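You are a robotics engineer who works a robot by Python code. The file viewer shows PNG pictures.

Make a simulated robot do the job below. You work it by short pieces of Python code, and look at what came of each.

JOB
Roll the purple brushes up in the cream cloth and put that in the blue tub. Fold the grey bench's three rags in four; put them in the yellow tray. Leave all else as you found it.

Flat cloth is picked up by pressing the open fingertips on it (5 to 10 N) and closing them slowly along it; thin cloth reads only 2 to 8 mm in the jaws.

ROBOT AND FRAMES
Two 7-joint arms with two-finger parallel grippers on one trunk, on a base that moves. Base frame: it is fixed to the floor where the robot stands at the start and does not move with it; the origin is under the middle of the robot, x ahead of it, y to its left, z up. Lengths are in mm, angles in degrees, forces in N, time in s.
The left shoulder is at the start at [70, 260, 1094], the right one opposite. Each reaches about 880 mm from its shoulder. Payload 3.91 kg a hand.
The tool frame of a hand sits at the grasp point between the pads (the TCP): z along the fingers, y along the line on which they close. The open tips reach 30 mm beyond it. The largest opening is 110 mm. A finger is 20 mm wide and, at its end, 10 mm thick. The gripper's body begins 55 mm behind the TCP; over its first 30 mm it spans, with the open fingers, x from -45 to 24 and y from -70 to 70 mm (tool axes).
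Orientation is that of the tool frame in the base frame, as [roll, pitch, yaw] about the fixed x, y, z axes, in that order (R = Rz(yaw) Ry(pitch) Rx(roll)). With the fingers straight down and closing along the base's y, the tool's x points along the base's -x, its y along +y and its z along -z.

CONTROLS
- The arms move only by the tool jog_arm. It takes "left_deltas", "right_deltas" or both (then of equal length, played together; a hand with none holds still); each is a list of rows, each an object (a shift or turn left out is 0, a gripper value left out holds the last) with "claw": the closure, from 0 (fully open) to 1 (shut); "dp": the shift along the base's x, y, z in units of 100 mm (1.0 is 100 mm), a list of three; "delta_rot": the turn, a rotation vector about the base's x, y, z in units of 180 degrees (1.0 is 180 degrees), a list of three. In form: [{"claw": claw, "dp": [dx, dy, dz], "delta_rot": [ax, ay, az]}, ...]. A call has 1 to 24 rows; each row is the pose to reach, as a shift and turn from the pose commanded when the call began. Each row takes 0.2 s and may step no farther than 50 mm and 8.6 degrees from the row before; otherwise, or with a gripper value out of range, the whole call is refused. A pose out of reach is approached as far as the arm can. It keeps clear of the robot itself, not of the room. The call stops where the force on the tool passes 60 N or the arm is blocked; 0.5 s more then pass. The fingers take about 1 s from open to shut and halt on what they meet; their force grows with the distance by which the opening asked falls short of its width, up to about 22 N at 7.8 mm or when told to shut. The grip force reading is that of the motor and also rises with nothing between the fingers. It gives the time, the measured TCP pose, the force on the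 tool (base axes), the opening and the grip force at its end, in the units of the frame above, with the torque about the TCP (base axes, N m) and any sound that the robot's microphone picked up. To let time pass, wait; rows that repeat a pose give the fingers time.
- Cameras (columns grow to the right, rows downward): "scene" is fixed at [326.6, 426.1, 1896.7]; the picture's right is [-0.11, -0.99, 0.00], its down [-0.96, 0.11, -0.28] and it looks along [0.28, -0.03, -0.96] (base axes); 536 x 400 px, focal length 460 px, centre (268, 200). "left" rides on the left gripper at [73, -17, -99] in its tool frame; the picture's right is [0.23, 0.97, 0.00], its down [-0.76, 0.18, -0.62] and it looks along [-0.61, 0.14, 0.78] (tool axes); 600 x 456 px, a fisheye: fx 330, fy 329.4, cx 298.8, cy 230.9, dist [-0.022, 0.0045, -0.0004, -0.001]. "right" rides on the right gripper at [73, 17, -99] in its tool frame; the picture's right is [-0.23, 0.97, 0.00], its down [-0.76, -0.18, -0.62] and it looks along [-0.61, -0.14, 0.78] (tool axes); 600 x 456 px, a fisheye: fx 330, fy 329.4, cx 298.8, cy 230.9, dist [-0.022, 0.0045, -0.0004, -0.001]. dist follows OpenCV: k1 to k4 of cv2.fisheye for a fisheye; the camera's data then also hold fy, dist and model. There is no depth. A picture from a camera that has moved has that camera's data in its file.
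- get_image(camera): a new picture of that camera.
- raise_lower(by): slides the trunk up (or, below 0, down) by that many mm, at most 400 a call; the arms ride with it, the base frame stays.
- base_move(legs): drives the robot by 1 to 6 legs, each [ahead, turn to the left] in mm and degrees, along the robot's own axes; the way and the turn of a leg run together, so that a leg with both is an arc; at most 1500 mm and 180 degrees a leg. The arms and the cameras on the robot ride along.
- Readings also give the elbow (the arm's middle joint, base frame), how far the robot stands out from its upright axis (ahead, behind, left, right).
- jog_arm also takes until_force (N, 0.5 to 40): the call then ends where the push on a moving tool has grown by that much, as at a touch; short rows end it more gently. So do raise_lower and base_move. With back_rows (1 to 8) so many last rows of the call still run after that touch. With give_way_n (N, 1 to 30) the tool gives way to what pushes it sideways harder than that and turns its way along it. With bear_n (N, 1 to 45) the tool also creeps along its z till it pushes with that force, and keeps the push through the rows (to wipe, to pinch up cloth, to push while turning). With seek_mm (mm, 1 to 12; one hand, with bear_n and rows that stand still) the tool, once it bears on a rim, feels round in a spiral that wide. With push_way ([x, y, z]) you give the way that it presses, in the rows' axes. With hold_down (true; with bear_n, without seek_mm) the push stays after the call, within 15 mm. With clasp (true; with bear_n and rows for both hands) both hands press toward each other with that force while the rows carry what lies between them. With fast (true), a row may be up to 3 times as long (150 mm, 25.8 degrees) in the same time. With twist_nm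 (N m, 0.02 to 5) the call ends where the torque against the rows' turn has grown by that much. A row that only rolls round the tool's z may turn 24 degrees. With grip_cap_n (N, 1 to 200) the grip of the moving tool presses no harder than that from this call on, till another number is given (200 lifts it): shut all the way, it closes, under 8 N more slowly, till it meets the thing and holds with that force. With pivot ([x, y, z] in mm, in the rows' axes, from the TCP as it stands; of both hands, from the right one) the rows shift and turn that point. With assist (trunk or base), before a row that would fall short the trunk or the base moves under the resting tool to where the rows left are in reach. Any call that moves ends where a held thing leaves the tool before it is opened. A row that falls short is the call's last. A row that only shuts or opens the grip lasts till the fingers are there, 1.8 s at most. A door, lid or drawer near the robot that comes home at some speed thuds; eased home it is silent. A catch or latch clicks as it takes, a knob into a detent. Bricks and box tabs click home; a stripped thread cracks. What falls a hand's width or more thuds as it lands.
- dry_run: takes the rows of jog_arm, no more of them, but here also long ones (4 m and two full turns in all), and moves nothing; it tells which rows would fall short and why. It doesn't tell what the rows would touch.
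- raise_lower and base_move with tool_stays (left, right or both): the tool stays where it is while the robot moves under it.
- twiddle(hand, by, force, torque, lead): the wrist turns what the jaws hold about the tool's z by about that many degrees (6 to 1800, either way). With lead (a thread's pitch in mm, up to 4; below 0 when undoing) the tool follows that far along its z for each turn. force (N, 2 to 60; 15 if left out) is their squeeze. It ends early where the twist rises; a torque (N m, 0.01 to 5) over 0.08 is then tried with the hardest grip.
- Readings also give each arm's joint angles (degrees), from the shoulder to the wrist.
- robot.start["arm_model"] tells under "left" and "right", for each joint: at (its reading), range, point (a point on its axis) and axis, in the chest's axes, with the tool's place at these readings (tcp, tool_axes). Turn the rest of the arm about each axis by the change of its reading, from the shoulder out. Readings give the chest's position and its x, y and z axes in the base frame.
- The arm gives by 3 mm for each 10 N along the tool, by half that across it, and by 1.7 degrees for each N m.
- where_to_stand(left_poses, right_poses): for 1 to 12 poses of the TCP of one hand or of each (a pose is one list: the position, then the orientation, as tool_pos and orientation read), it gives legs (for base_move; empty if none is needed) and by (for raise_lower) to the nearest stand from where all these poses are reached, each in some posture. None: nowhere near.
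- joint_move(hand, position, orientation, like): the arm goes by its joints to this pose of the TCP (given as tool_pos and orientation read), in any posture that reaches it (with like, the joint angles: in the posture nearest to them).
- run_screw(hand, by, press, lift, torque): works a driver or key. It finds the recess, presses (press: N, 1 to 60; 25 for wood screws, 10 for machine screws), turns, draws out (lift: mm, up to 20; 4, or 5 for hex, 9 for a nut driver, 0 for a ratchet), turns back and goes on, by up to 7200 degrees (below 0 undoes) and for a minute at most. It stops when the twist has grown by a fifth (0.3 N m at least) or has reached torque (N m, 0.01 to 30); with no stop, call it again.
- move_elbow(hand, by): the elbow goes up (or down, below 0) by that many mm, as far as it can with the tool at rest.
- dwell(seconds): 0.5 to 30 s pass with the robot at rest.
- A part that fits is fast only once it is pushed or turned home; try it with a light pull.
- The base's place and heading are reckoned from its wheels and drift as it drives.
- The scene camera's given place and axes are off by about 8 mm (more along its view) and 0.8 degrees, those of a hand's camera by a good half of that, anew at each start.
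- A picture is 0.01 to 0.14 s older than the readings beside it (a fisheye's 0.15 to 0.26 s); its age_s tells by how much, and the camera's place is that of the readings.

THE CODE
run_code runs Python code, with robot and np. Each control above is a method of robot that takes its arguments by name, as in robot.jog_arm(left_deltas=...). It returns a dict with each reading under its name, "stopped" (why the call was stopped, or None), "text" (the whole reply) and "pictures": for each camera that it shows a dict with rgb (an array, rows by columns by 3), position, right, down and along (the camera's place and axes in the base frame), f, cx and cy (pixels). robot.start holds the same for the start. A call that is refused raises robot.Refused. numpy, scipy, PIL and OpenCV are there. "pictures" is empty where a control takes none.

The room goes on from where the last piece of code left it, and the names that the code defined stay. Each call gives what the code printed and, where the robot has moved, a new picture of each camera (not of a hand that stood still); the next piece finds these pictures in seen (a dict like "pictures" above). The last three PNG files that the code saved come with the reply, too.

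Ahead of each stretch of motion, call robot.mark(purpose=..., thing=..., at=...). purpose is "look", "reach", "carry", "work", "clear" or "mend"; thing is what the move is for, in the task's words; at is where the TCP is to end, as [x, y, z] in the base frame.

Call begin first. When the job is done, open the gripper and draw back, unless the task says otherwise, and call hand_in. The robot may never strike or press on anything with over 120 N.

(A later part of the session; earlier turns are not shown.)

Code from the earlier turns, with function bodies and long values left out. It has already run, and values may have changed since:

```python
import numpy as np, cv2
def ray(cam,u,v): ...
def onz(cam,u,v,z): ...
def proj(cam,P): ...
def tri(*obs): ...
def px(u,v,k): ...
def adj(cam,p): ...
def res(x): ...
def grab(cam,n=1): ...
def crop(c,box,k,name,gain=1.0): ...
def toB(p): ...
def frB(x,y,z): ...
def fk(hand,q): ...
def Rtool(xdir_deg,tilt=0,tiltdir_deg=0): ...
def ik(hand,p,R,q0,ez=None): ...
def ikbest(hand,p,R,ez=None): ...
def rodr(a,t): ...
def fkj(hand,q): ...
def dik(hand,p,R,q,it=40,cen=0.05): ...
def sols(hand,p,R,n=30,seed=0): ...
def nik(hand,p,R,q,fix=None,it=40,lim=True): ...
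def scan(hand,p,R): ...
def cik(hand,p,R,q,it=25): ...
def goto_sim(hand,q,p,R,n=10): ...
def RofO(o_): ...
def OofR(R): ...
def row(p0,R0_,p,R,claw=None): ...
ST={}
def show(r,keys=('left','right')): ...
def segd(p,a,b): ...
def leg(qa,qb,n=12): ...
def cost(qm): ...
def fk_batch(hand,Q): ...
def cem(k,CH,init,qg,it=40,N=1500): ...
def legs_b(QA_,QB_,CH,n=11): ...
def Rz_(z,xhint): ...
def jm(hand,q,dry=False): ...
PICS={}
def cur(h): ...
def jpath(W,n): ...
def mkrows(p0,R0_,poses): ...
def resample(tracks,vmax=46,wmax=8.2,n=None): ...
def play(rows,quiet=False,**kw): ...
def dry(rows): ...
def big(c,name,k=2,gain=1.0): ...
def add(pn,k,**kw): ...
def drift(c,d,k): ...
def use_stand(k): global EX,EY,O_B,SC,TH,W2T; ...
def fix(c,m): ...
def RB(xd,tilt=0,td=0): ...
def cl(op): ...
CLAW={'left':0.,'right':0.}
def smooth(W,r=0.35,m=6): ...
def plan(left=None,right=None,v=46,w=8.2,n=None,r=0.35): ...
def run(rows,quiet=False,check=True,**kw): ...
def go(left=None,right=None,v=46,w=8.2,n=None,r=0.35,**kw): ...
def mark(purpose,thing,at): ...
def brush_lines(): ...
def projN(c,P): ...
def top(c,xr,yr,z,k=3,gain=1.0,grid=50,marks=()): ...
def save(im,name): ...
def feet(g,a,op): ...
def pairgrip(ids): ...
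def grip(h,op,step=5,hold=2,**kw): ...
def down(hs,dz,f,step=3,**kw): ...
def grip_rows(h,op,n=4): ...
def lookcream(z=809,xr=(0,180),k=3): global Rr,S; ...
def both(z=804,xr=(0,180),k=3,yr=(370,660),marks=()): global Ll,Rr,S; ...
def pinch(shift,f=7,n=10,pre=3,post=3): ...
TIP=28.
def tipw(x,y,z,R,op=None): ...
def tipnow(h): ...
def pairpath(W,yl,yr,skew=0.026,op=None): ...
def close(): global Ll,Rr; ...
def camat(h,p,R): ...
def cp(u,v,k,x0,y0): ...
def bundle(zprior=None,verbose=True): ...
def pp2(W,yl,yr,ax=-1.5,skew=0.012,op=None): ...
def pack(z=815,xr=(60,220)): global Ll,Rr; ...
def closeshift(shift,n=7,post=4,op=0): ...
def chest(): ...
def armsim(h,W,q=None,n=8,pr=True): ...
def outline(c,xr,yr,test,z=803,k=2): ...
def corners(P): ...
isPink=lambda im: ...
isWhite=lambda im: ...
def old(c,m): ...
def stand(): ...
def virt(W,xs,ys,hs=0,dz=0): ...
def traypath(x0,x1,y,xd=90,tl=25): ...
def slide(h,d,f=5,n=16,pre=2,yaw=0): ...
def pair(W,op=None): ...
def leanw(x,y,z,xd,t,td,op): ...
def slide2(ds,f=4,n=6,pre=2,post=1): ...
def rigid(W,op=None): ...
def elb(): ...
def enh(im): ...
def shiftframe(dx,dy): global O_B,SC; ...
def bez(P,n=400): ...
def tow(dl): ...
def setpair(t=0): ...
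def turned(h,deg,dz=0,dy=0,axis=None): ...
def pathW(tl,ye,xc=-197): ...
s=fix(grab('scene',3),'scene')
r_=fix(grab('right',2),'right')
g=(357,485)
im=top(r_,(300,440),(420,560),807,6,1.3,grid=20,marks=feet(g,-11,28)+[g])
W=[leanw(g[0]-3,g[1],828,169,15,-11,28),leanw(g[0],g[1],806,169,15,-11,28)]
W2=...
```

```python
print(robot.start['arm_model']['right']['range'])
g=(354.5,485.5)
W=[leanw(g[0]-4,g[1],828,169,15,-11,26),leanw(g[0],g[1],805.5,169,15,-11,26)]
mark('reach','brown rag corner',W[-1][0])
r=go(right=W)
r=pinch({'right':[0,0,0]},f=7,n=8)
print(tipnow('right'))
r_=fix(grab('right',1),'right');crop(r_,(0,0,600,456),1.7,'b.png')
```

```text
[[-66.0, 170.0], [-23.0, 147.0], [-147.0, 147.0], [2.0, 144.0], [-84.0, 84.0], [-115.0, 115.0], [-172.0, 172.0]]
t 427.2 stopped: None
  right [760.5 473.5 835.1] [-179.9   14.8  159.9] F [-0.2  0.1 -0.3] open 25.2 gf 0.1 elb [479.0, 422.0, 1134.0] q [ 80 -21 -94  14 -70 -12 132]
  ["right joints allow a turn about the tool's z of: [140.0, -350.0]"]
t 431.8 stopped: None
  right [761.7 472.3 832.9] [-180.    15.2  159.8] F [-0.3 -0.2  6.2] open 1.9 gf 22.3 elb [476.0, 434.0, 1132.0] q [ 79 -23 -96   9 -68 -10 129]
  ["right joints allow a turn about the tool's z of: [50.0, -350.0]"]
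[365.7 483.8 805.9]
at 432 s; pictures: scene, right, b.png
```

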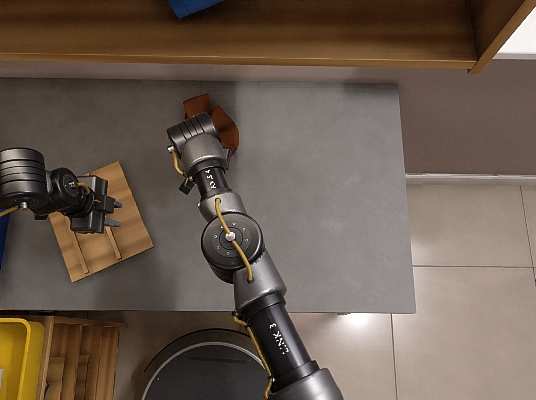

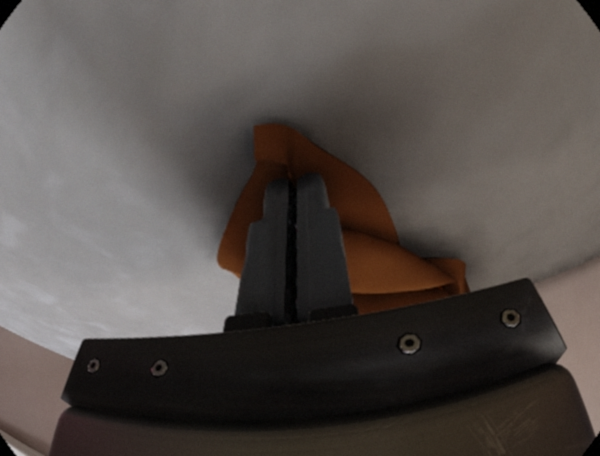

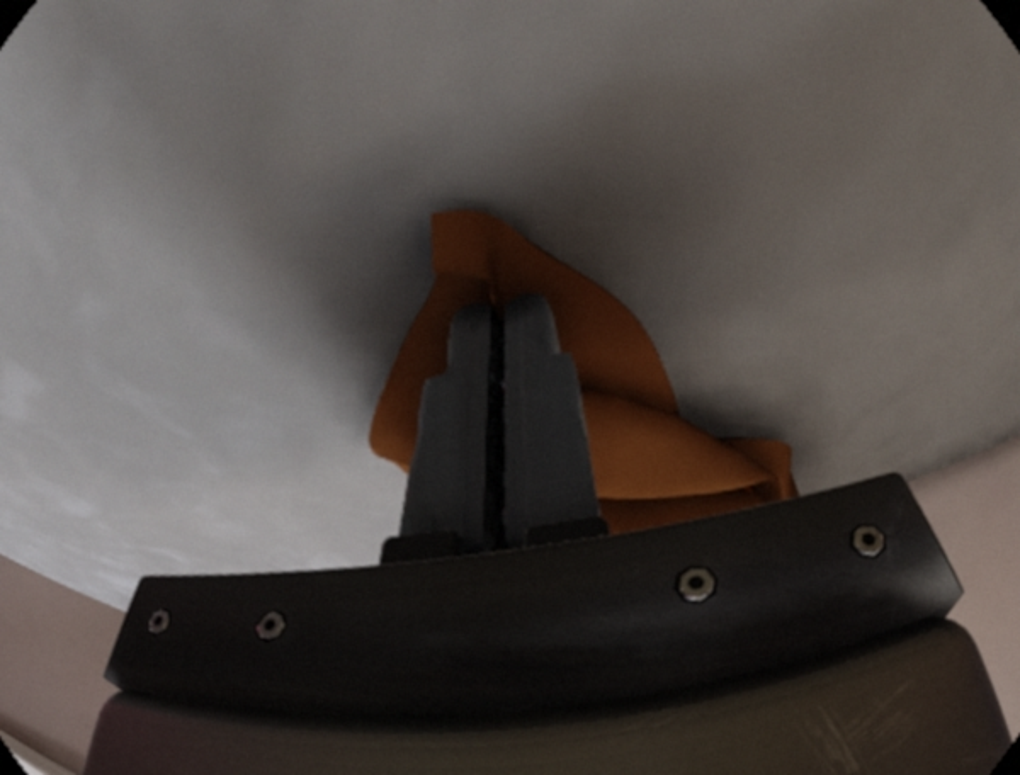

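```python
W2=[tipw(345,488,826,RB(173,14,-11)),tipw(215,500,830,RB(195,8,0)),tipw(140,440,830,RB(215,6,50)),tipw(125,320,830,RB(240,15,70))]
armsim('right',W2)
mark('work','brown rag: draw it out',W2[-1][0])
r=go(right=W2,v=34)
s=fix(grab('scene',3),'scene');r_=fix(grab('right',2),'right');l_=fix(grab('left',2),'left')
save(top(s,(50,450),(220,640),805,2.3,1.3),'a.png');crop(r_,(0,0,600,456),1.7,'b.png',1.2);crop(l_,(0,0,600,456),1.7,'c.png',1.2)
```

```text
[338. 489. 853.] err 0.0 q [ 81. -14. -91.  33. -75. -17. 139.] elb [ 103.  347. 1143.] wr [ 293.  498. 1038.]
[211. 500. 858.] err 0.0 q [ 86.  -3. -99.  79. -79. -11. 154.] elb [ 118.  278. 1164.] wr [ 185.  500. 1046.]
[138. 438. 858.] err 0.0 q [  90.    9. -107.  106.  -69.   -8.  148.] elb [ 117.  193. 1191.] wr [ 125.  423. 1047.]
[123. 313. 857.] err 0.0 q [  90.   36. -109.  120.  -58.  -12.  106.] elb [  53.   30. 1186.] wr [ 106.  267. 1041.]
t 434.9 stopped: None
  right [501.4 340.  853.6] [ 177.3   14.4 -129.6] F [-0.1 -0.2 -0.5] open 1.9 gf 22.7 elb [389.0, 70.0, 1177.0] q [  88   36 -107  120  -60  -12  107]
  ["right joints allow a turn about the tool's z of: [60.0, -280.0]"]
at 435 s; pictures: scene, right, a.png, b.png, c.png
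```

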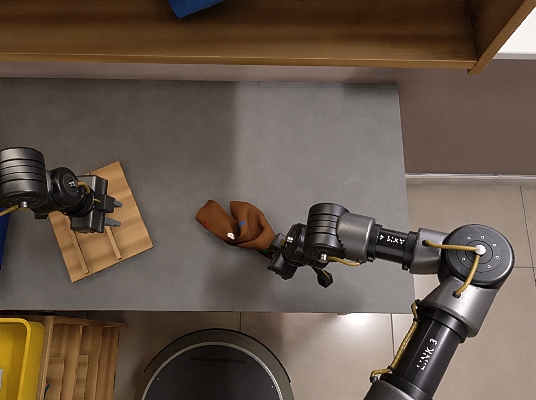

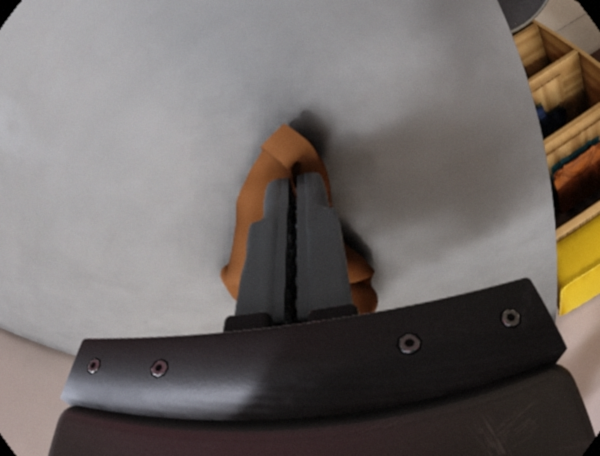

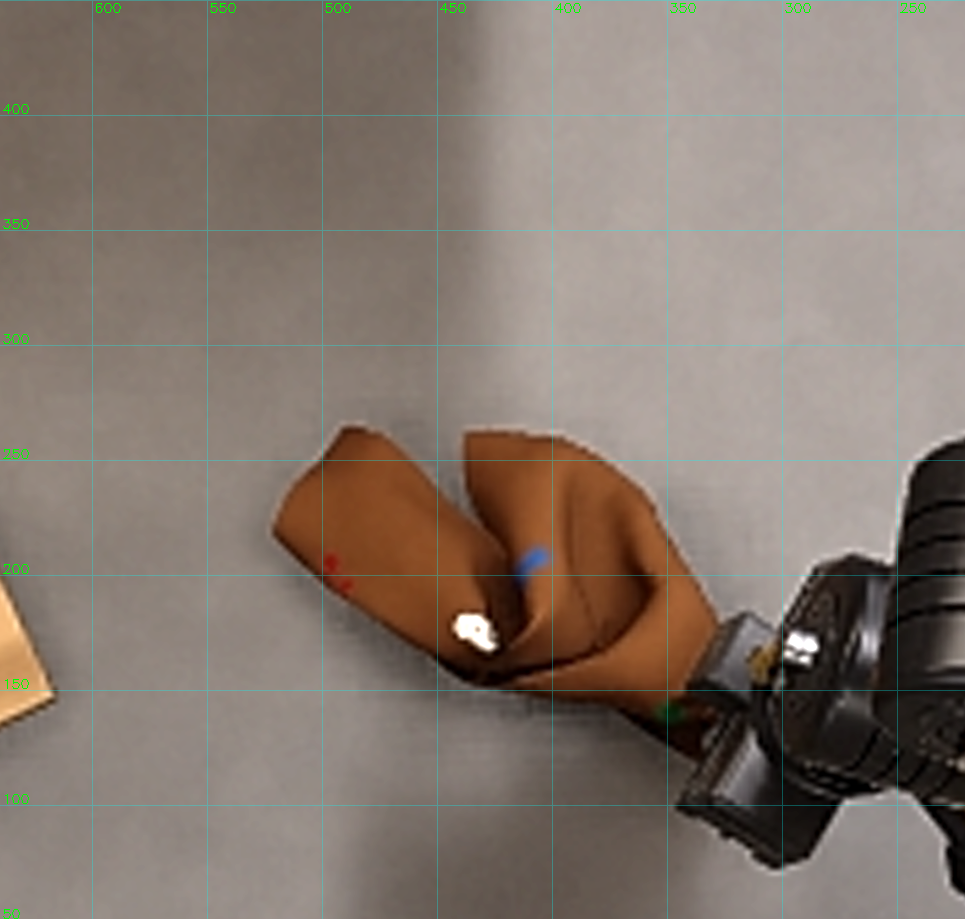

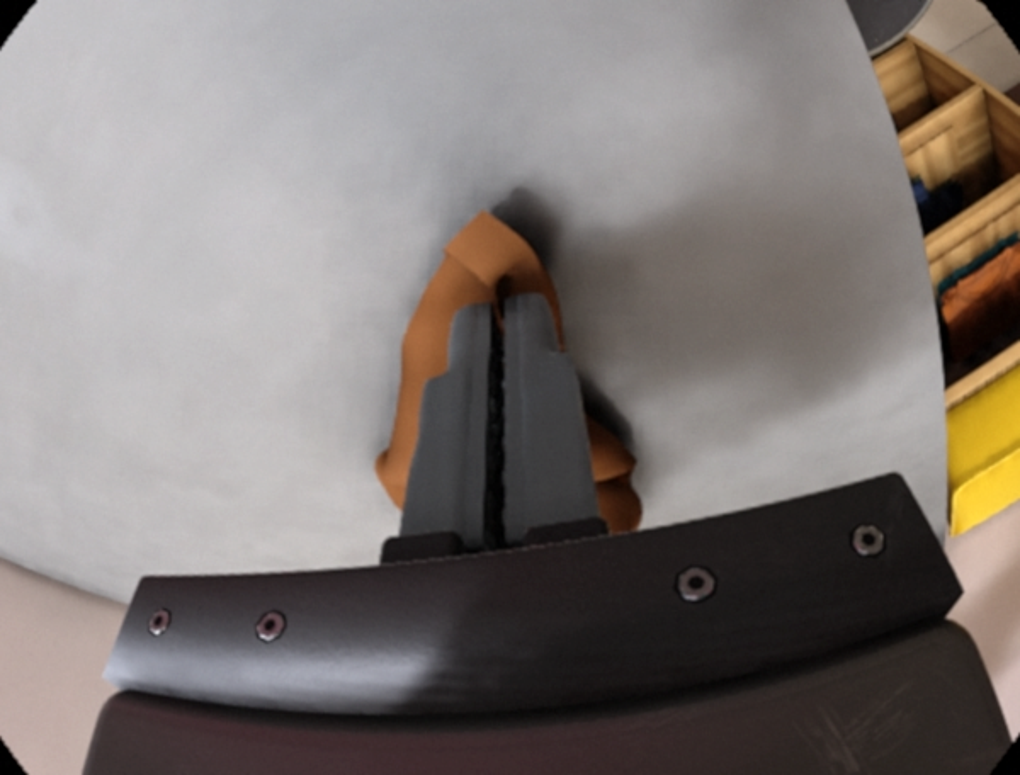

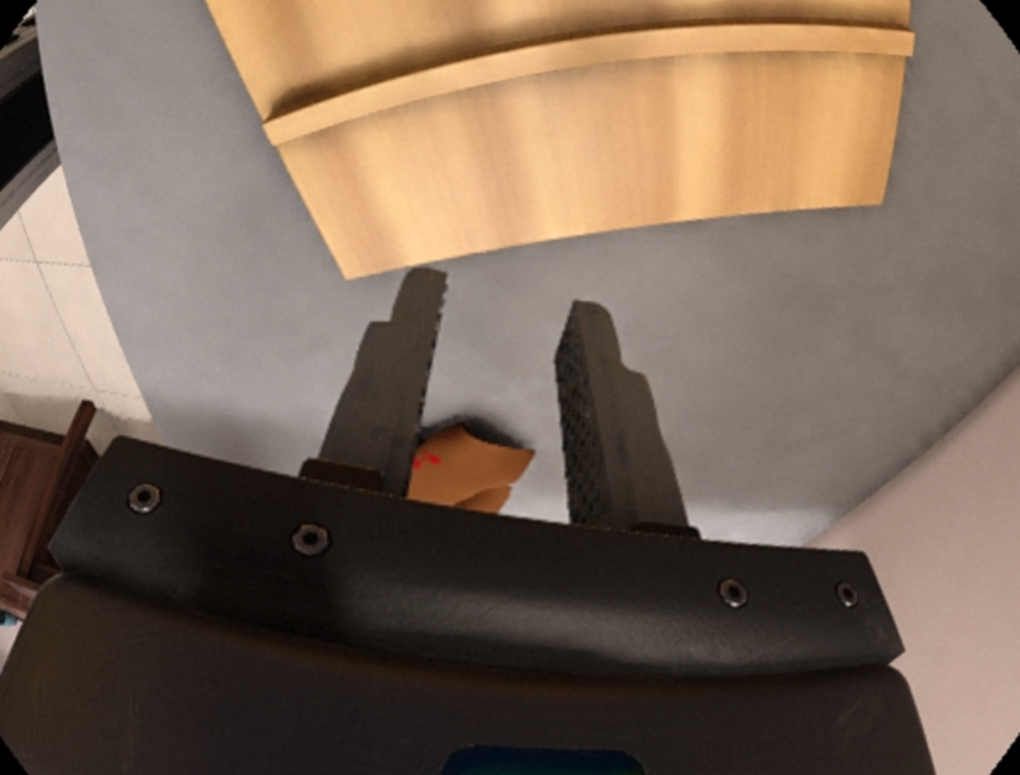

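```python
g=(242,417)
for xd,t,td in[(50,0,-130),(50,8,-130),(50,8,50),(140,12,-40),(70,5,-110)]:
    W=[tipw(240,520,885,RB((xd+90)/2,8,-70),28),leanw(g[0]+6,g[1]+7,856,xd,t,td,28),leanw(g[0],g[1],803,xd,t,td,28)]
    print(xd,t,td,dry(plan(left=W))[:260].replace('\n',' | '))
    armsim('left',W)
```

```text
50 0 -130 every row is in reach
[239. 524. 913.] err 0.0 q [  95.    9. -104.   87.  -70.    4.   62.] elb [ 151.  776. 1224.] wr [ 230.  548. 1101.]
[242. 416. 884.] err 0.0 q [  95.  -16. -115.   56.  -70.   19.   38.] elb [ 119.  613. 1214.] wr [ 241.  416. 1074.]
[236. 409. 831.] err 0.0 q [  89.  -19. -117.   51.  -68.   15.   36.] elb [ 113.  600. 1173.] wr [ 235.  409. 1021.]
50 8 -130 every row is in reach
[239. 524. 913.] err 0.0 q [  95.    9. -104.   87.  -70.    4.   62.] elb [ 151.  776. 1224.] wr [ 230.  548. 1101.]
[244. 419. 885.] err 0.0 q [  94.  -12. -112.   56.  -68.   22.   35.] elb [ 130.  638. 1207.] wr [ 261.  440. 1073.]
[238. 412. 832.] err 0.0 q [  88.  -14. -115.   52.  -65.   20.   34.] elb [ 124.  625. 1169.] wr [ 255.  433. 1020.]
50 8 50 every row is in reach
[239. 524. 913.] err 0.0 q [  95.    9. -104.   87.  -70.    4.   62.] elb [ 151.  776. 1224.] wr [ 230.  548. 1101.]
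[252. 429. 885.] err 0.0 q [  97.  -19. -120.   56.  -71.   17.   40.] elb [ 111.  597. 1220.] wr [ 235.  408. 1073.]
[246. 422. 832.] err 0.0 q [  90.  -22. -122.   50.  -69.   14.   38.] elb [ 105.  584. 1178.] wr [ 229.  401. 1020.]
140 12 -40 every row is in reach
[239. 524. 913.] err 0.0 q [  94.    9. -102.   87.  -72.    3.  106.] elb [ 152.  777. 1217.] wr [ 230.  548. 1101.]
[251. 421. 885.] err 0.0 q [  90.   -6. -102.   71.  -69.   -3.  131.] elb [ 141.  676. 1192.] wr [ 221.  447. 1071.]
[245. 414. 832.] err 0.0 q [  85.   -8. -106.   67.  -65.   -6.  129.] elb [ 136.  665. 1156.] wr [ 215.  440. 1018.]
70 5 -110 every row is in reach
[239. 524. 913.] err 0.0 q [  95.    9. -103.   87.  -70.    4.   72.] elb [ 151.  777. 1223.] wr [ 230.  548. 1101.]
[245. 417. 885.] err 0.0 q [  93.  -13. -111.   58.  -69.   17.   56.] elb [ 129.  636. 1206.] wr [ 251.  432. 1074.]
[239. 410. 832.] err 0.0 q [  87.  -15. -113.   53.  -66.   14.   54.] elb [ 123.  623. 1168.] wr [ 245.  425. 1021.]
at 435 s; pictures: scene
```

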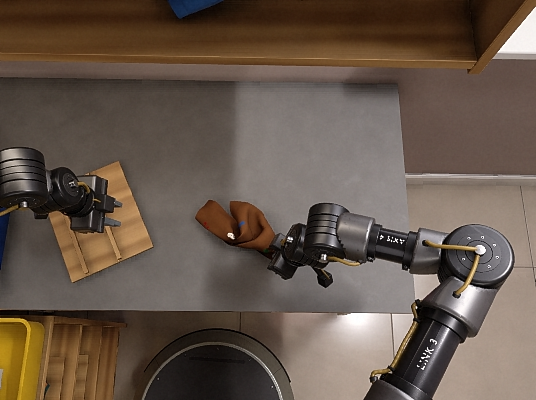

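```python
W=[tipw(242,520,885,RB(66,6,-70),28),tipw(247,424,862,RB(50),28)]
mark('reach','brown rag second corner',tipw(242,417,803,RB(50))[0])
r=go(left=W)
s2=fix(grab('scene',2),'scene');l_=fix(grab('left',2),'left')
save(top(l_,(170,310),(360,500),810,6,1.3,grid=20,marks=feet((242,417),50,28)),'a.png');crop(l_,(0,0,600,456),1.7,'c.png',1.2)
```

```text
t 436.5 stopped: None
  left [641.5 427.4 890.8] [180.    0.   41.3] F [ 0.  -0.2 -0.8] open 28.8 gf 0.1 elb [548.0, 641.0, 1223.0] q [  96  -16 -117   58  -68   20   39]
  ["left joints allow a turn about the tool's z of: [230.0, -140.0]"]
at 437 s; pictures: scene, left, a.png, c.png
```

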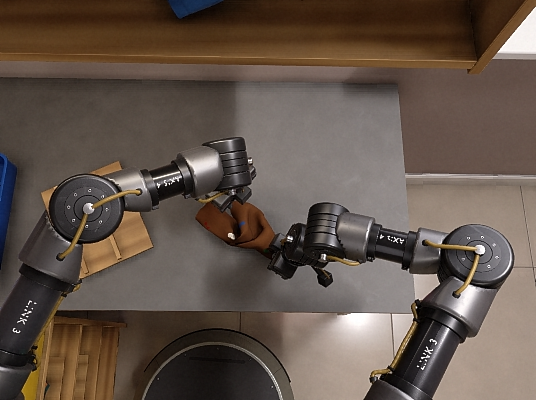

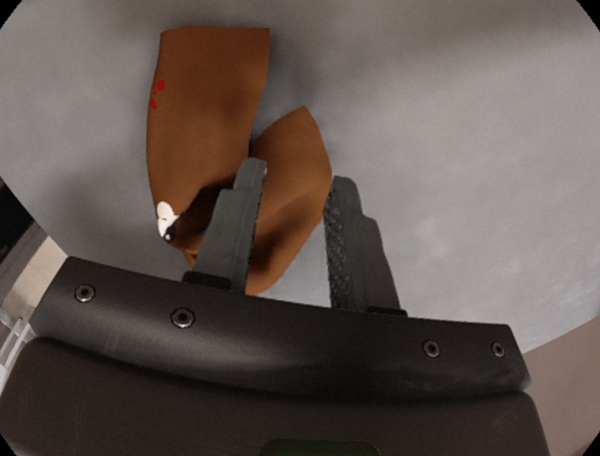

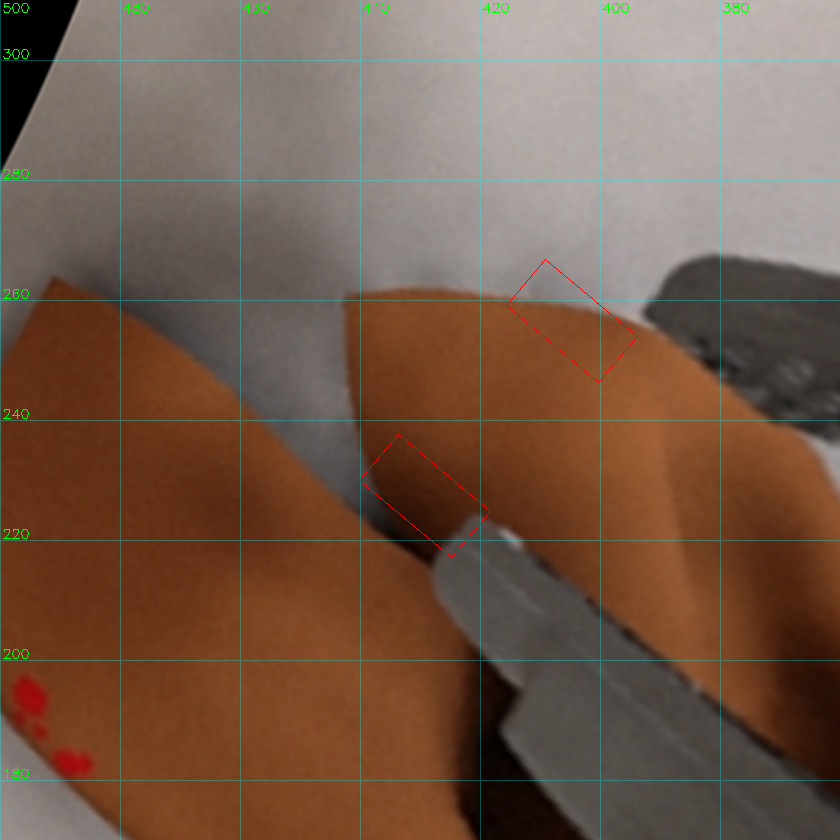

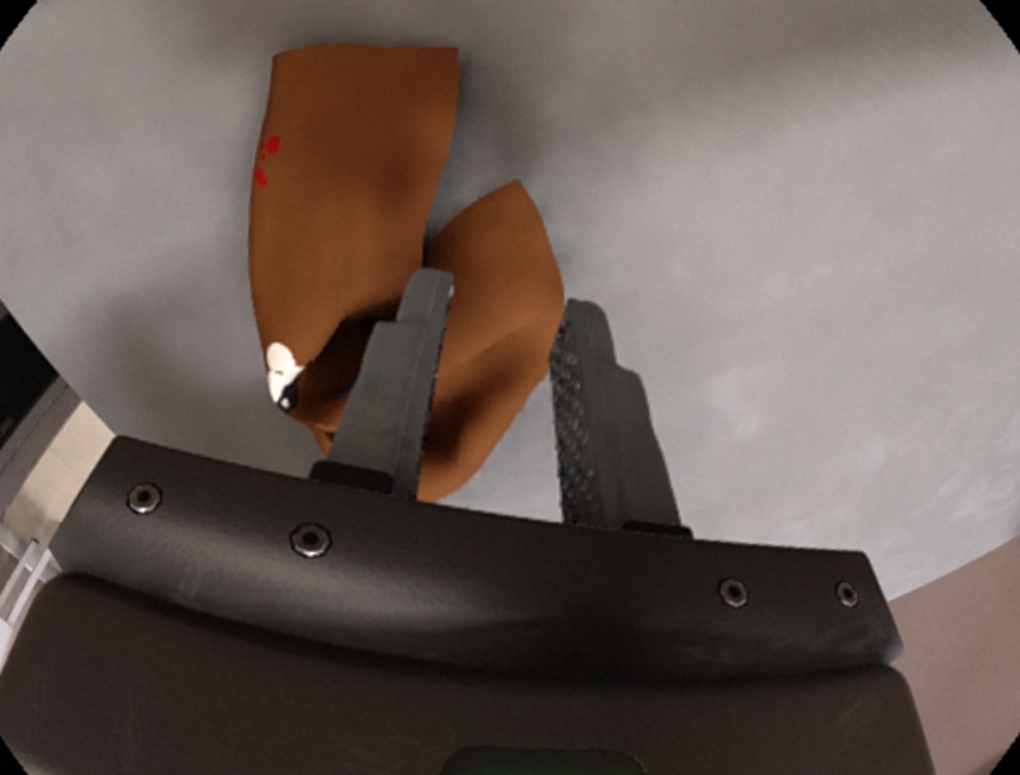

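```python
crop(s,(185,190,285,260),10,'b.png',1.5)
def uvB(c,x,y,z):
    u,v=projN(c,frB(x,y,z)[None,None]);return float(u[0,0]),float(v[0,0])
p,e=tri((s,*uvB(s,262,438,805)),(l_,*px(517,180,1.7)));print(toB(p).round(1),e)
p,e=tri((s,*uvB(s,264,490,805)),(l_,*px(457,47,1.7)));print(toB(p).round(1),e)
p,e=tri((s,*uvB(s,219,521,805)),(l_,*px(274,56,1.7)));print(toB(p).round(1),e)
print(toB(l_['position']),toB(s['position']))
save(np.hstack([top(l_,(200,280),(380,470),z,5,1.3,grid=20,marks=feet((241,420),48,24)) for z in (804,812)]+[top(s,(200,280),(380,470),810,5,1.5,grid=20,marks=feet((241,420),48,24))]),'a.png')
```

```text
[260.8 439.3 805. ] [1.7, 1.7]
[263.6 490.6 805.6] [0.6, 0.6]
[215.3 519.2 819.5] [0.3, 0.3]
[282.4 491.2 991.5] [ -53.9  365.3 1888.2]
at 437 s; pictures: b.png, a.png
```

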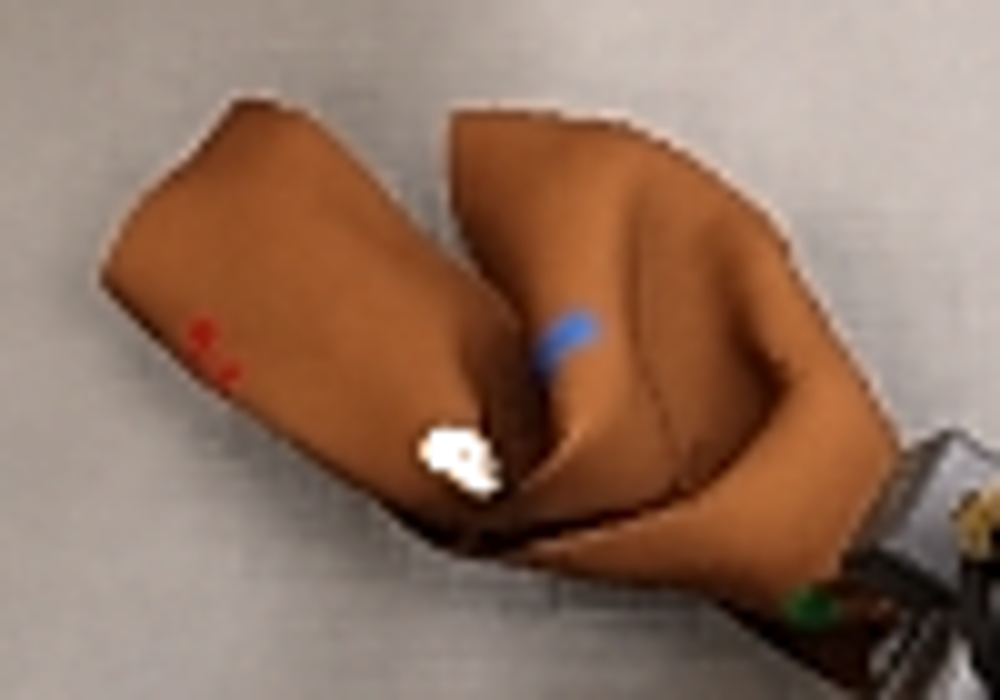

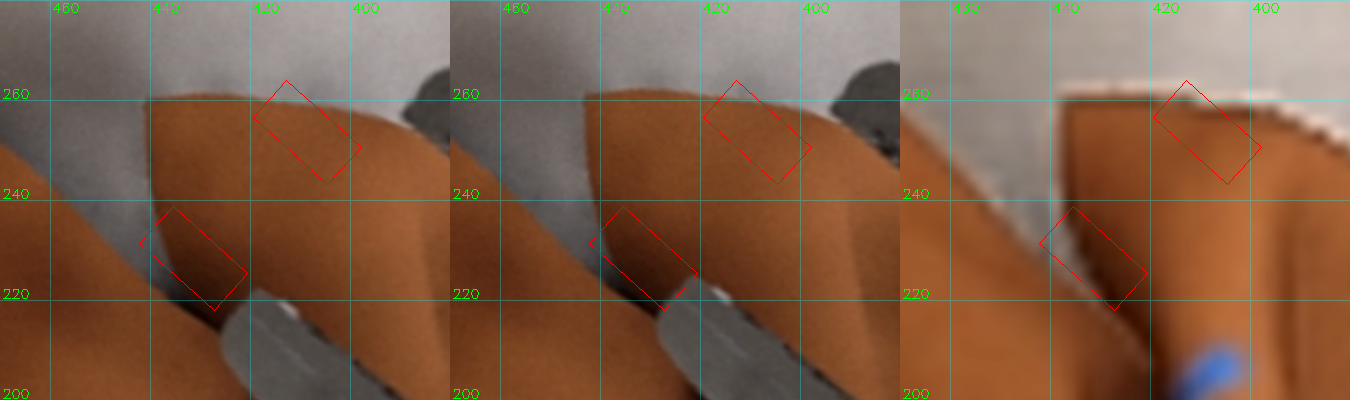

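```python
W=[tipw(243,421,835,RB(48),24),tipw(242,420,806,RB(48),24)]
mark('reach','brown rag second corner',W[-1][0])
r=go(left=W,v=25)
r=pinch({'left':[0,0,0]},f=7,n=7)
print(tipnow('left'),tipnow('right'))
l_=fix(grab('left',1),'left');crop(l_,(130,30,450,300),3.2,'c.png',1.3)
```

```text
t 437.8 stopped: None
  left [637.  428.  833.4] [-180.     0.1   38.9] F [ 0.   0.2 -0.4] open 24.0 gf 0.1 elb [544.0, 634.0, 1183.0] q [  90  -17 -120   54  -65   17   36]
  ["left joints allow a turn about the tool's z of: [230.0, -150.0]"]
t 445.6 stopped: None
  left [636.1 427.5 831.4] [179.7  -0.1  38.9] F [-0.2 -0.6  7. ] open 0.0 gf 6.9 elb [544.0, 634.0, 1181.0] q [  90  -17 -120   54  -64   17   36]
  ["left joints allow a turn about the tool's z of: [230.0, -150.0]"]
[241.7 421.1 803.4] [124.1 319.4 826.7]
at 446 s; pictures: scene, left, c.png
```

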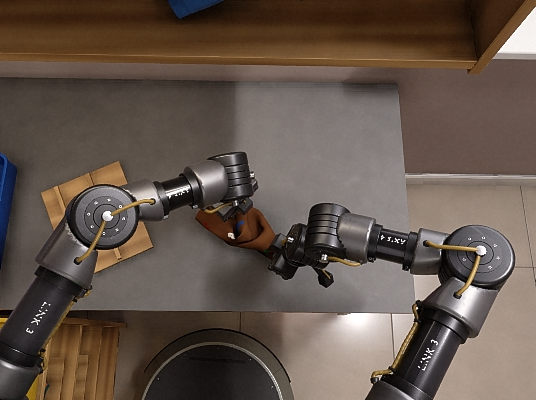

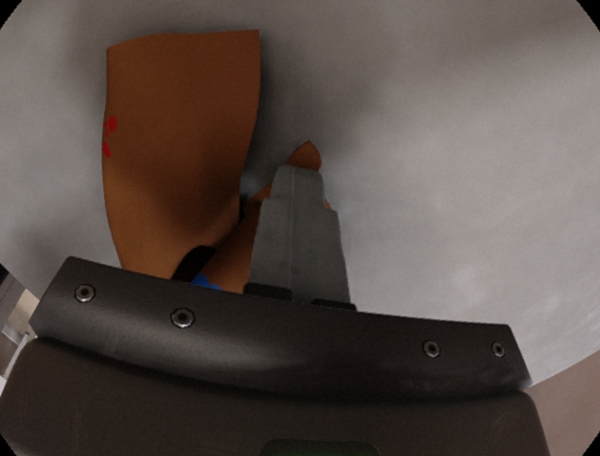

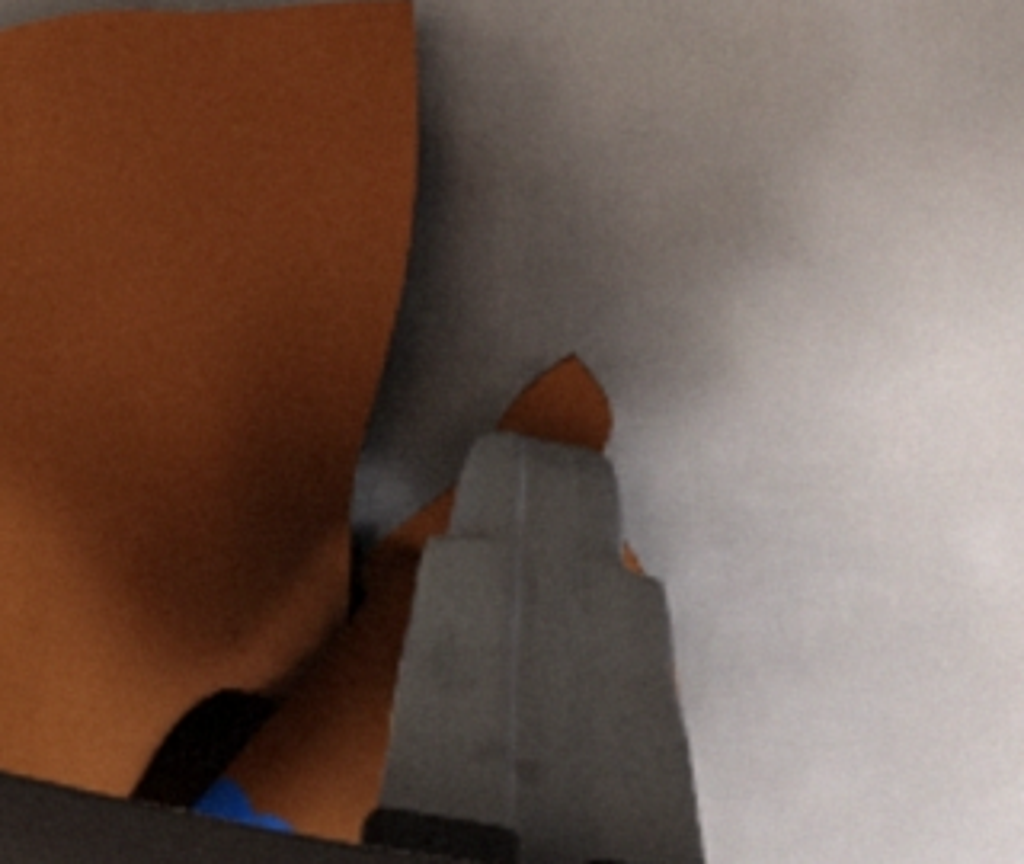

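```python
W=[tipw(242,420,820,RB(48)),tipw(238,416,846,RB(48),34)]
mark('mend','brown rag second corner',W[-1][0])
r=go(left=W,v=16)
l_=fix(grab('left',2),'left');crop(l_,(130,30,450,300),3.2,'c.png',1.3)
save(top(l_,(180,290),(370,480),805,7,1.3,grid=20),'a.png')
```

```text
t 446.7 stopped: None
  left [631.9 422.9 870.4] [-179.9    0.3   38.8] F [ 0.   0.3 -0.6] open 34.1 gf 0.0 elb [546.0, 636.0, 1208.0] q [  94  -16 -117   57  -68   18   37]
  ["left joints allow a turn about the tool's z of: [230.0, -140.0]"]
at 447 s; pictures: scene, left, c.png, a.png
```

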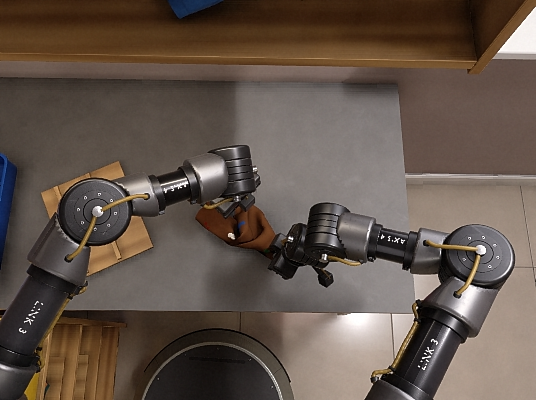

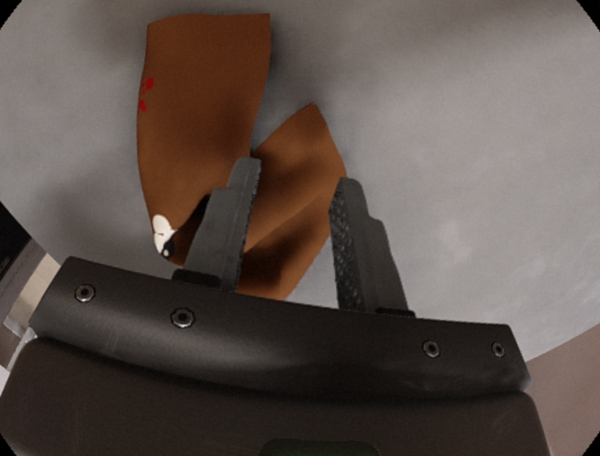

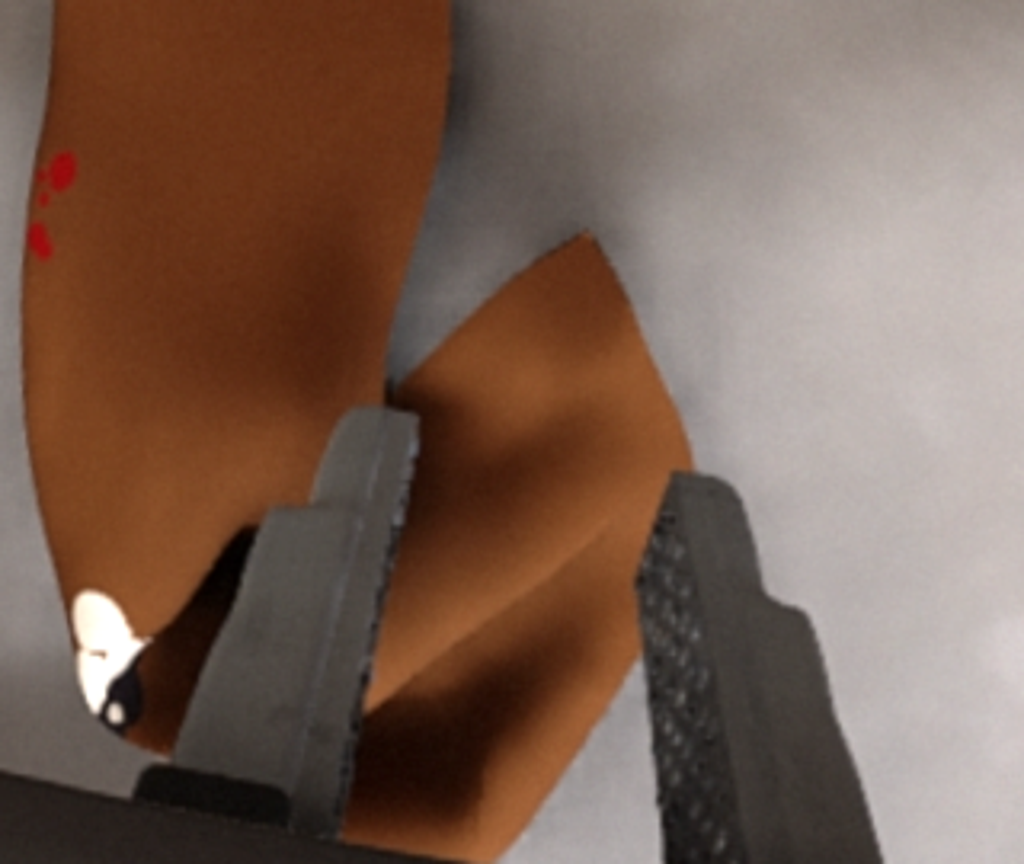

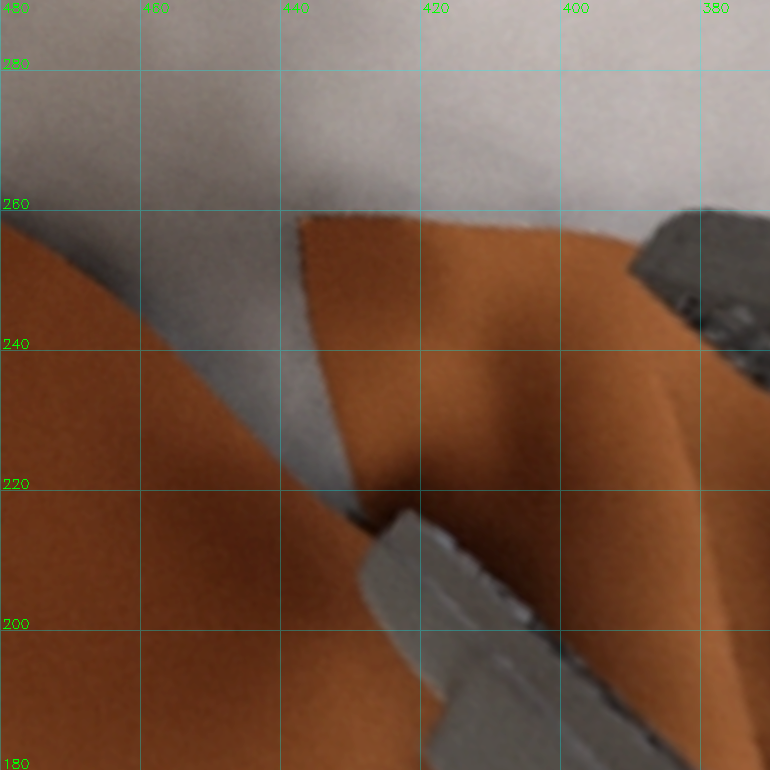

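```python
g=(238,405)
save(top(l_,(180,290),(350,460),805,7,1.3,grid=20,marks=feet(g,2,33)),'a.png')
W=[tipw(238,406,838,RB(2),33),tipw(*g,806.5,RB(2),33)]
print(dry(plan(left=W)))
mark('mend','brown rag second corner',W[-1][0])
r=go(left=W,v=25)
r=pinch({'left':[0,0,0]},f=7,n=10)
print(tipnow('left'),tipnow('right'))
l_=fix(grab('left',1),'left');crop(l_,(130,30,450,300),3.2,'c.png',1.3)
```

```text
every row is in reach
t 448.6 stopped: None
  left [630.3 412.2 833.9] [-179.8    0.1   -7.2] F [-0.1  0.3 -0.5] open 34.1 gf 0.0 elb [532.0, 616.0, 1186.0] q [  91  -20 -124   52  -62   22   -8]
  ["left joints allow a turn about the tool's z of: [180.0, -200.0]"]
t 454.0 stopped: None
  left [630.8 412.1 831.4] [179.8   0.   -7.3] F [-0.6 -0.4  6.4] open 2.4 gf 22.0 elb [532.0, 617.0, 1183.0] q [  91  -20 -124   52  -62   21   -8]
  ["left joints allow a turn about the tool's z of: [180.0, -200.0]"]
[238.7 405.1 803.4] [124.2 319.4 826.6]
at 454 s; pictures: scene, left, a.png, c.png
```

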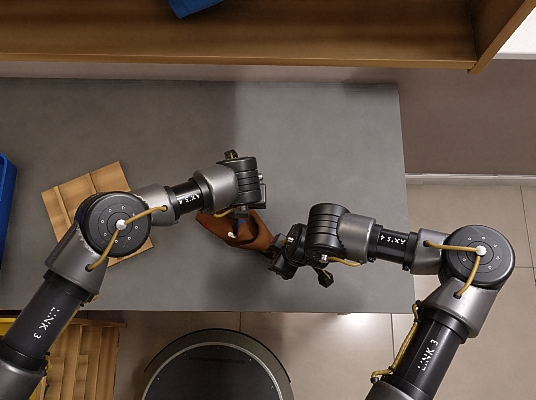

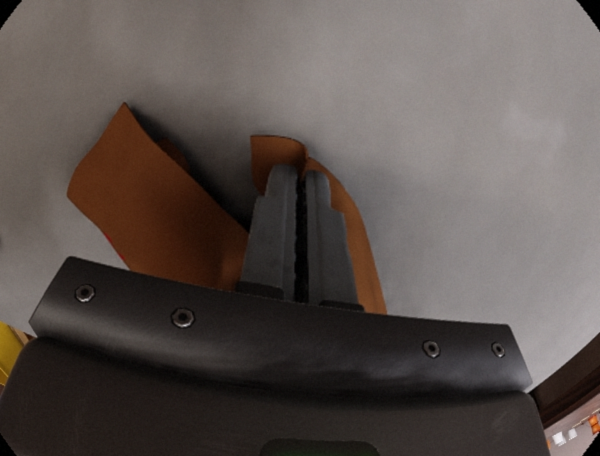

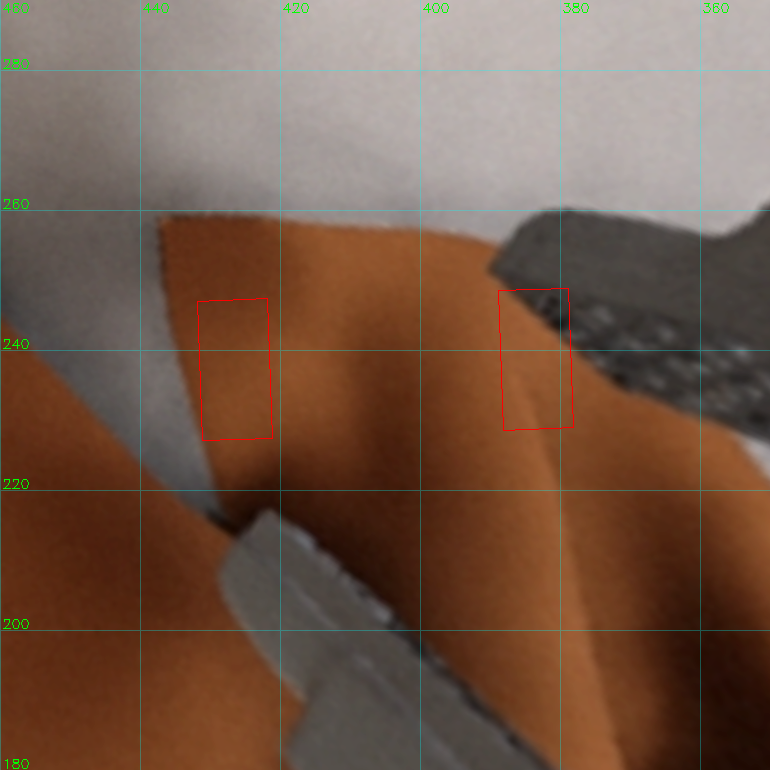

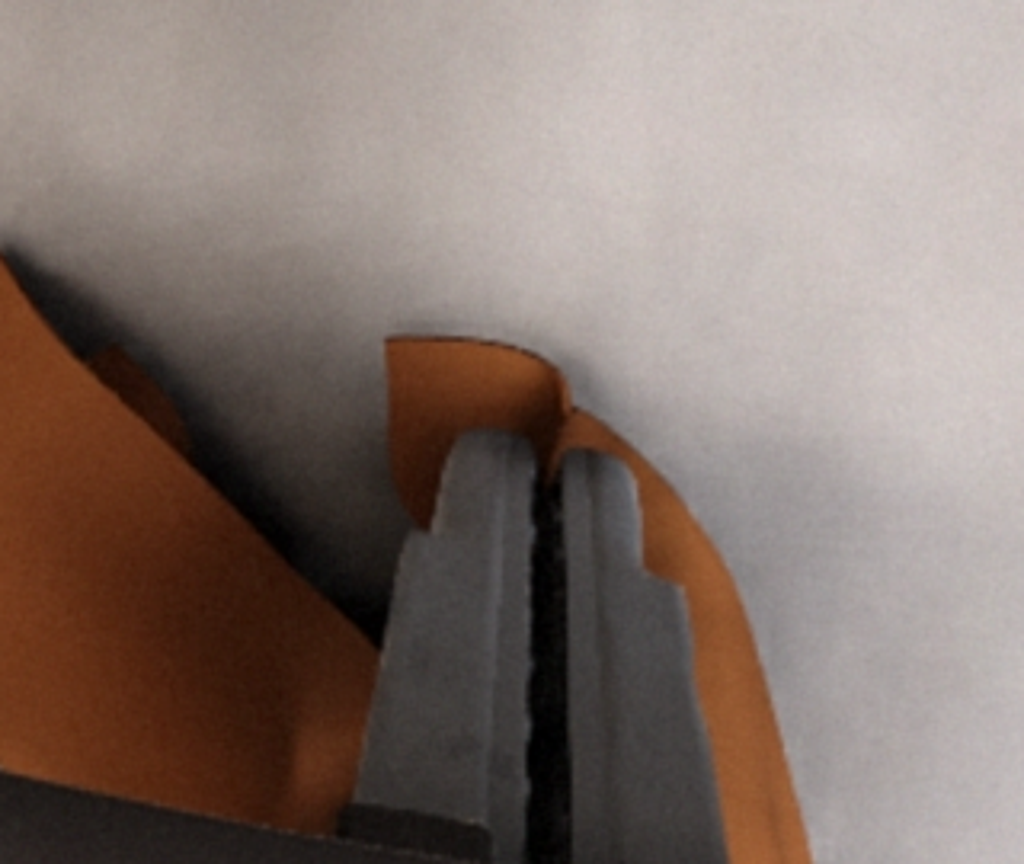

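```python
print({k:v for k,v in ST.items() if 'trunk' in k})
def pairW(x,yc,z,d,xl,xr,t=0,psi=90):
    u=np.array([np.cos(np.radians(psi)),np.sin(np.radians(psi))])*d/2
    return tipw(x+u[0],yc+u[1],z,RB(xl,t,psi-90)),tipw(x-u[0],yc-u[1],z,RB(xr,t,psi-90))
P=[pairW(180,375,850,145,-30,255,0,48),pairW(150,420,950,155,-10,290,0,75),pairW(110,440,1060,165,2,315,5),pairW(-10,445,1040,170,2,315,0),pairW(0,445,960,170,2,315,0),pairW(130,445,880,170,2,315,0),pairW(262,445,815,170,2,315,0)]
x0,y0,h0=stand()
for dz in (0,130):
    print('dz',dz)
    for i,h in enumerate(('left','right')):
        W=virt([p[i] for p in P],x0,y0,h0,dz);armsim(h,W);print()
```

```text
{'trunk travel left (down, up)': [-707.0, 233.0]}
dz 0
[229. 429. 878.] err 0.0 q [  99.  -14. -123.   67.  -60.   21.  -32.] elb [ 122.  626. 1238.] wr [ 228.  429. 1068.]
[170. 495. 978.] err 0.0 q [ 109.    1. -109.   97.  -70.   17.   -1.] elb [ 131.  722. 1311.] wr [ 170.  495. 1168.]
[ 108.  522. 1088.] err 0.0 q [ 124.    6. -100.  116.  -71.   23.   26.] elb [  87.  759. 1406.] wr [  91.  523. 1277.]
[ -10.  530. 1068.] err 0.0 q [124.   4. -92. 135. -65.  24.  52.] elb [  86.  741. 1408.] wr [ -10.  530. 1258.]
[ -0. 530. 988.] err 0.0 q [ 114.   -0. -101.  135.  -65.   10.   50.] elb [ 117.  715. 1345.] wr [  -0.  530. 1178.]
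[130. 530. 908.] err 0.0 q [ 103.    4. -114.  109.  -64.    6.   18.] elb [ 143.  744. 1272.] wr [ 130.  530. 1098.]
[262. 530. 843.] err 0.0 q [  96.   -1. -124.   73.  -59.   15.   -8.] elb [ 147.  711. 1216.] wr [ 262.  530. 1033.]

[131. 321. 878.] err 0.0 q [  96.   23. -111.  114.  -71.   -2.  101.] elb [  93.  104. 1222.] wr [ 131.  321. 1068.]
[130. 345. 978.] err 0.0 q [ 111.   20. -110.  118.  -70.   11.   73.] elb [  81.  124. 1315.] wr [ 130.  345. 1168.]
[ 108.  357. 1088.] err 0.0 q [ 126.   20. -105.  124.  -70.   22.   56.] elb [  34.  127. 1407.] wr [  91.  358. 1277.]
[ -10.  360. 1068.] err 0.3 q [ 159.   -1. -145.  144.  -11.   18.   72.] elb [ -98.  263. 1539.] wr [ -10.  360. 1258.]
[ -0. 360. 988.] err 0.0 q [ 140.   -2. -142.  144.  -22.    2.   73.] elb [   3.  266. 1470.] wr [  -0.  360. 1178.]
[130. 360. 908.] err 0.0 q [ 117.    6. -138.  116.  -40.    7.   53.] elb [  87.  204. 1348.] wr [ 130.  360. 1098.]
[262. 360. 843.] err 0.0 q [ 101.    3. -136.   79.  -47.   19.   30.] elb [ 117.  223. 1247.] wr [ 262.  360. 1033.]

dz 130
[229. 429. 748.] err 0.0 q [  84.  -19. -133.   52.  -52.   19.  -37.] elb [ 108.  599. 1136.] wr [228. 429. 938.]
[170. 495. 848.] err 0.0 q [  95.   -1. -116.   91.  -64.    4.   -4.] elb [ 146.  707. 1214.] wr [ 170.  495. 1038.]
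[108. 522. 958.] err 0.0 q [ 108.    4. -106.  117.  -71.    4.   28.] elb [ 135.  738. 1303.] wr [  91.  523. 1147.]
[-10. 530. 938.] err 0.0 q [ 106.   -3. -104.  135.  -68.    1.   52.] elb [ 132.  695. 1291.] wr [ -10.  530. 1128.]
[ -0. 530. 858.] err 0.0 q [  95.   -4. -114.  128.  -68.  -10.   44.] elb [ 143.  690. 1216.] wr [  -0.  530. 1048.]
[130. 530. 778.] err 0.0 q [  87.    2. -120.   98.  -60.   -6.   10.] elb [ 148.  730. 1163.] wr [130. 530. 968.]
[262. 530. 713.] err 0.0 q [  80.   -6. -129.   54.  -53.   12.  -17.] elb [ 132.  681. 1110.] wr [262. 530. 903.]

[131. 321. 748.] err 0.0 q [  81.   21. -116.  101.  -63.  -14.   90.] elb [  92.  118. 1124.] wr [131. 321. 938.]
[130. 345. 848.] err 0.0 q [  94.   19. -114.  111.  -67.   -5.   68.] elb [ 104.  132. 1206.] wr [ 130.  345. 1038.]
[108. 357. 958.] err 0.0 q [ 109.   18. -109.  126.  -70.    2.   57.] elb [  89.  137. 1303.] wr [  91.  358. 1147.]
[-10. 360. 938.] err 3.3 q [ 126.   -1. -138.  143.  -33.   -7.   76.] elb [  60.  256. 1402.] wr [  -7.  362. 1127.]
[ -0. 360. 858.] err 0.0 q [ 108.    1. -137.  137.  -43.  -17.   72.] elb [ 109.  236. 1292.] wr [  -0.  360. 1048.]
[130. 360. 778.] err 0.0 q [  95.    8. -134.  105.  -46.   -5.   44.] elb [ 117.  193. 1208.] wr [130. 360. 968.]
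[262. 360. 713.] err 0.0 q [  83.    1. -135.   61.  -46.   13.   21.] elb [ 115.  243. 1128.] wr [262. 360. 903.]
at 454 s; pictures: none, as the robot has not moved
```

```python
P=[pairW(180,368,845,143,-22,250,0,42),pairW(150,415,940,152,-10,288,0,72),pairW(65,445,1055,162,2,315,3)]
mark('work','brown rag: lift by two corners and spread',P[-1][1][0])
r=go(left=[p[0] for p in P],right=[p[1] for p in P],v=34)
s=fix(grab('scene',2),'scene');r_=fix(grab('right',1),'right');l_=fix(grab('left',1),'left')
crop(s,(150,200,330,360),5.5,'a.png',1.4);crop(r_,(0,0,600,456),1.5,'b.png',1.2);crop(l_,(0,0,600,456),1.5,'c.png',1.2)
```

```text
t 457.7 stopped: None
  left [ 475.3  559.6 1079.8] [179.9  -2.9  -6.8] F [-0.3  0.3 -0.5] open 2.4 gf 22.1 elb [535.0, 784.0, 1411.0] q [125   6 -98 124 -68  24  36]
  right [ 451.   400.4 1083.7] [-177.9   -2.   -54.4] F [-0.2  0.1 -0.4] open 1.9 gf 21.6 elb [386.0, 173.0, 1410.0] q [ 126   20 -101  132  -68   23   66]
  ["left joints allow a turn about the tool's z of: [210.0, -130.0]", "right joints allow a turn about the tool's z of: [100.0, -230.0]"]
at 458 s; pictures: scene, right, left, a.png, b.png, c.png
```

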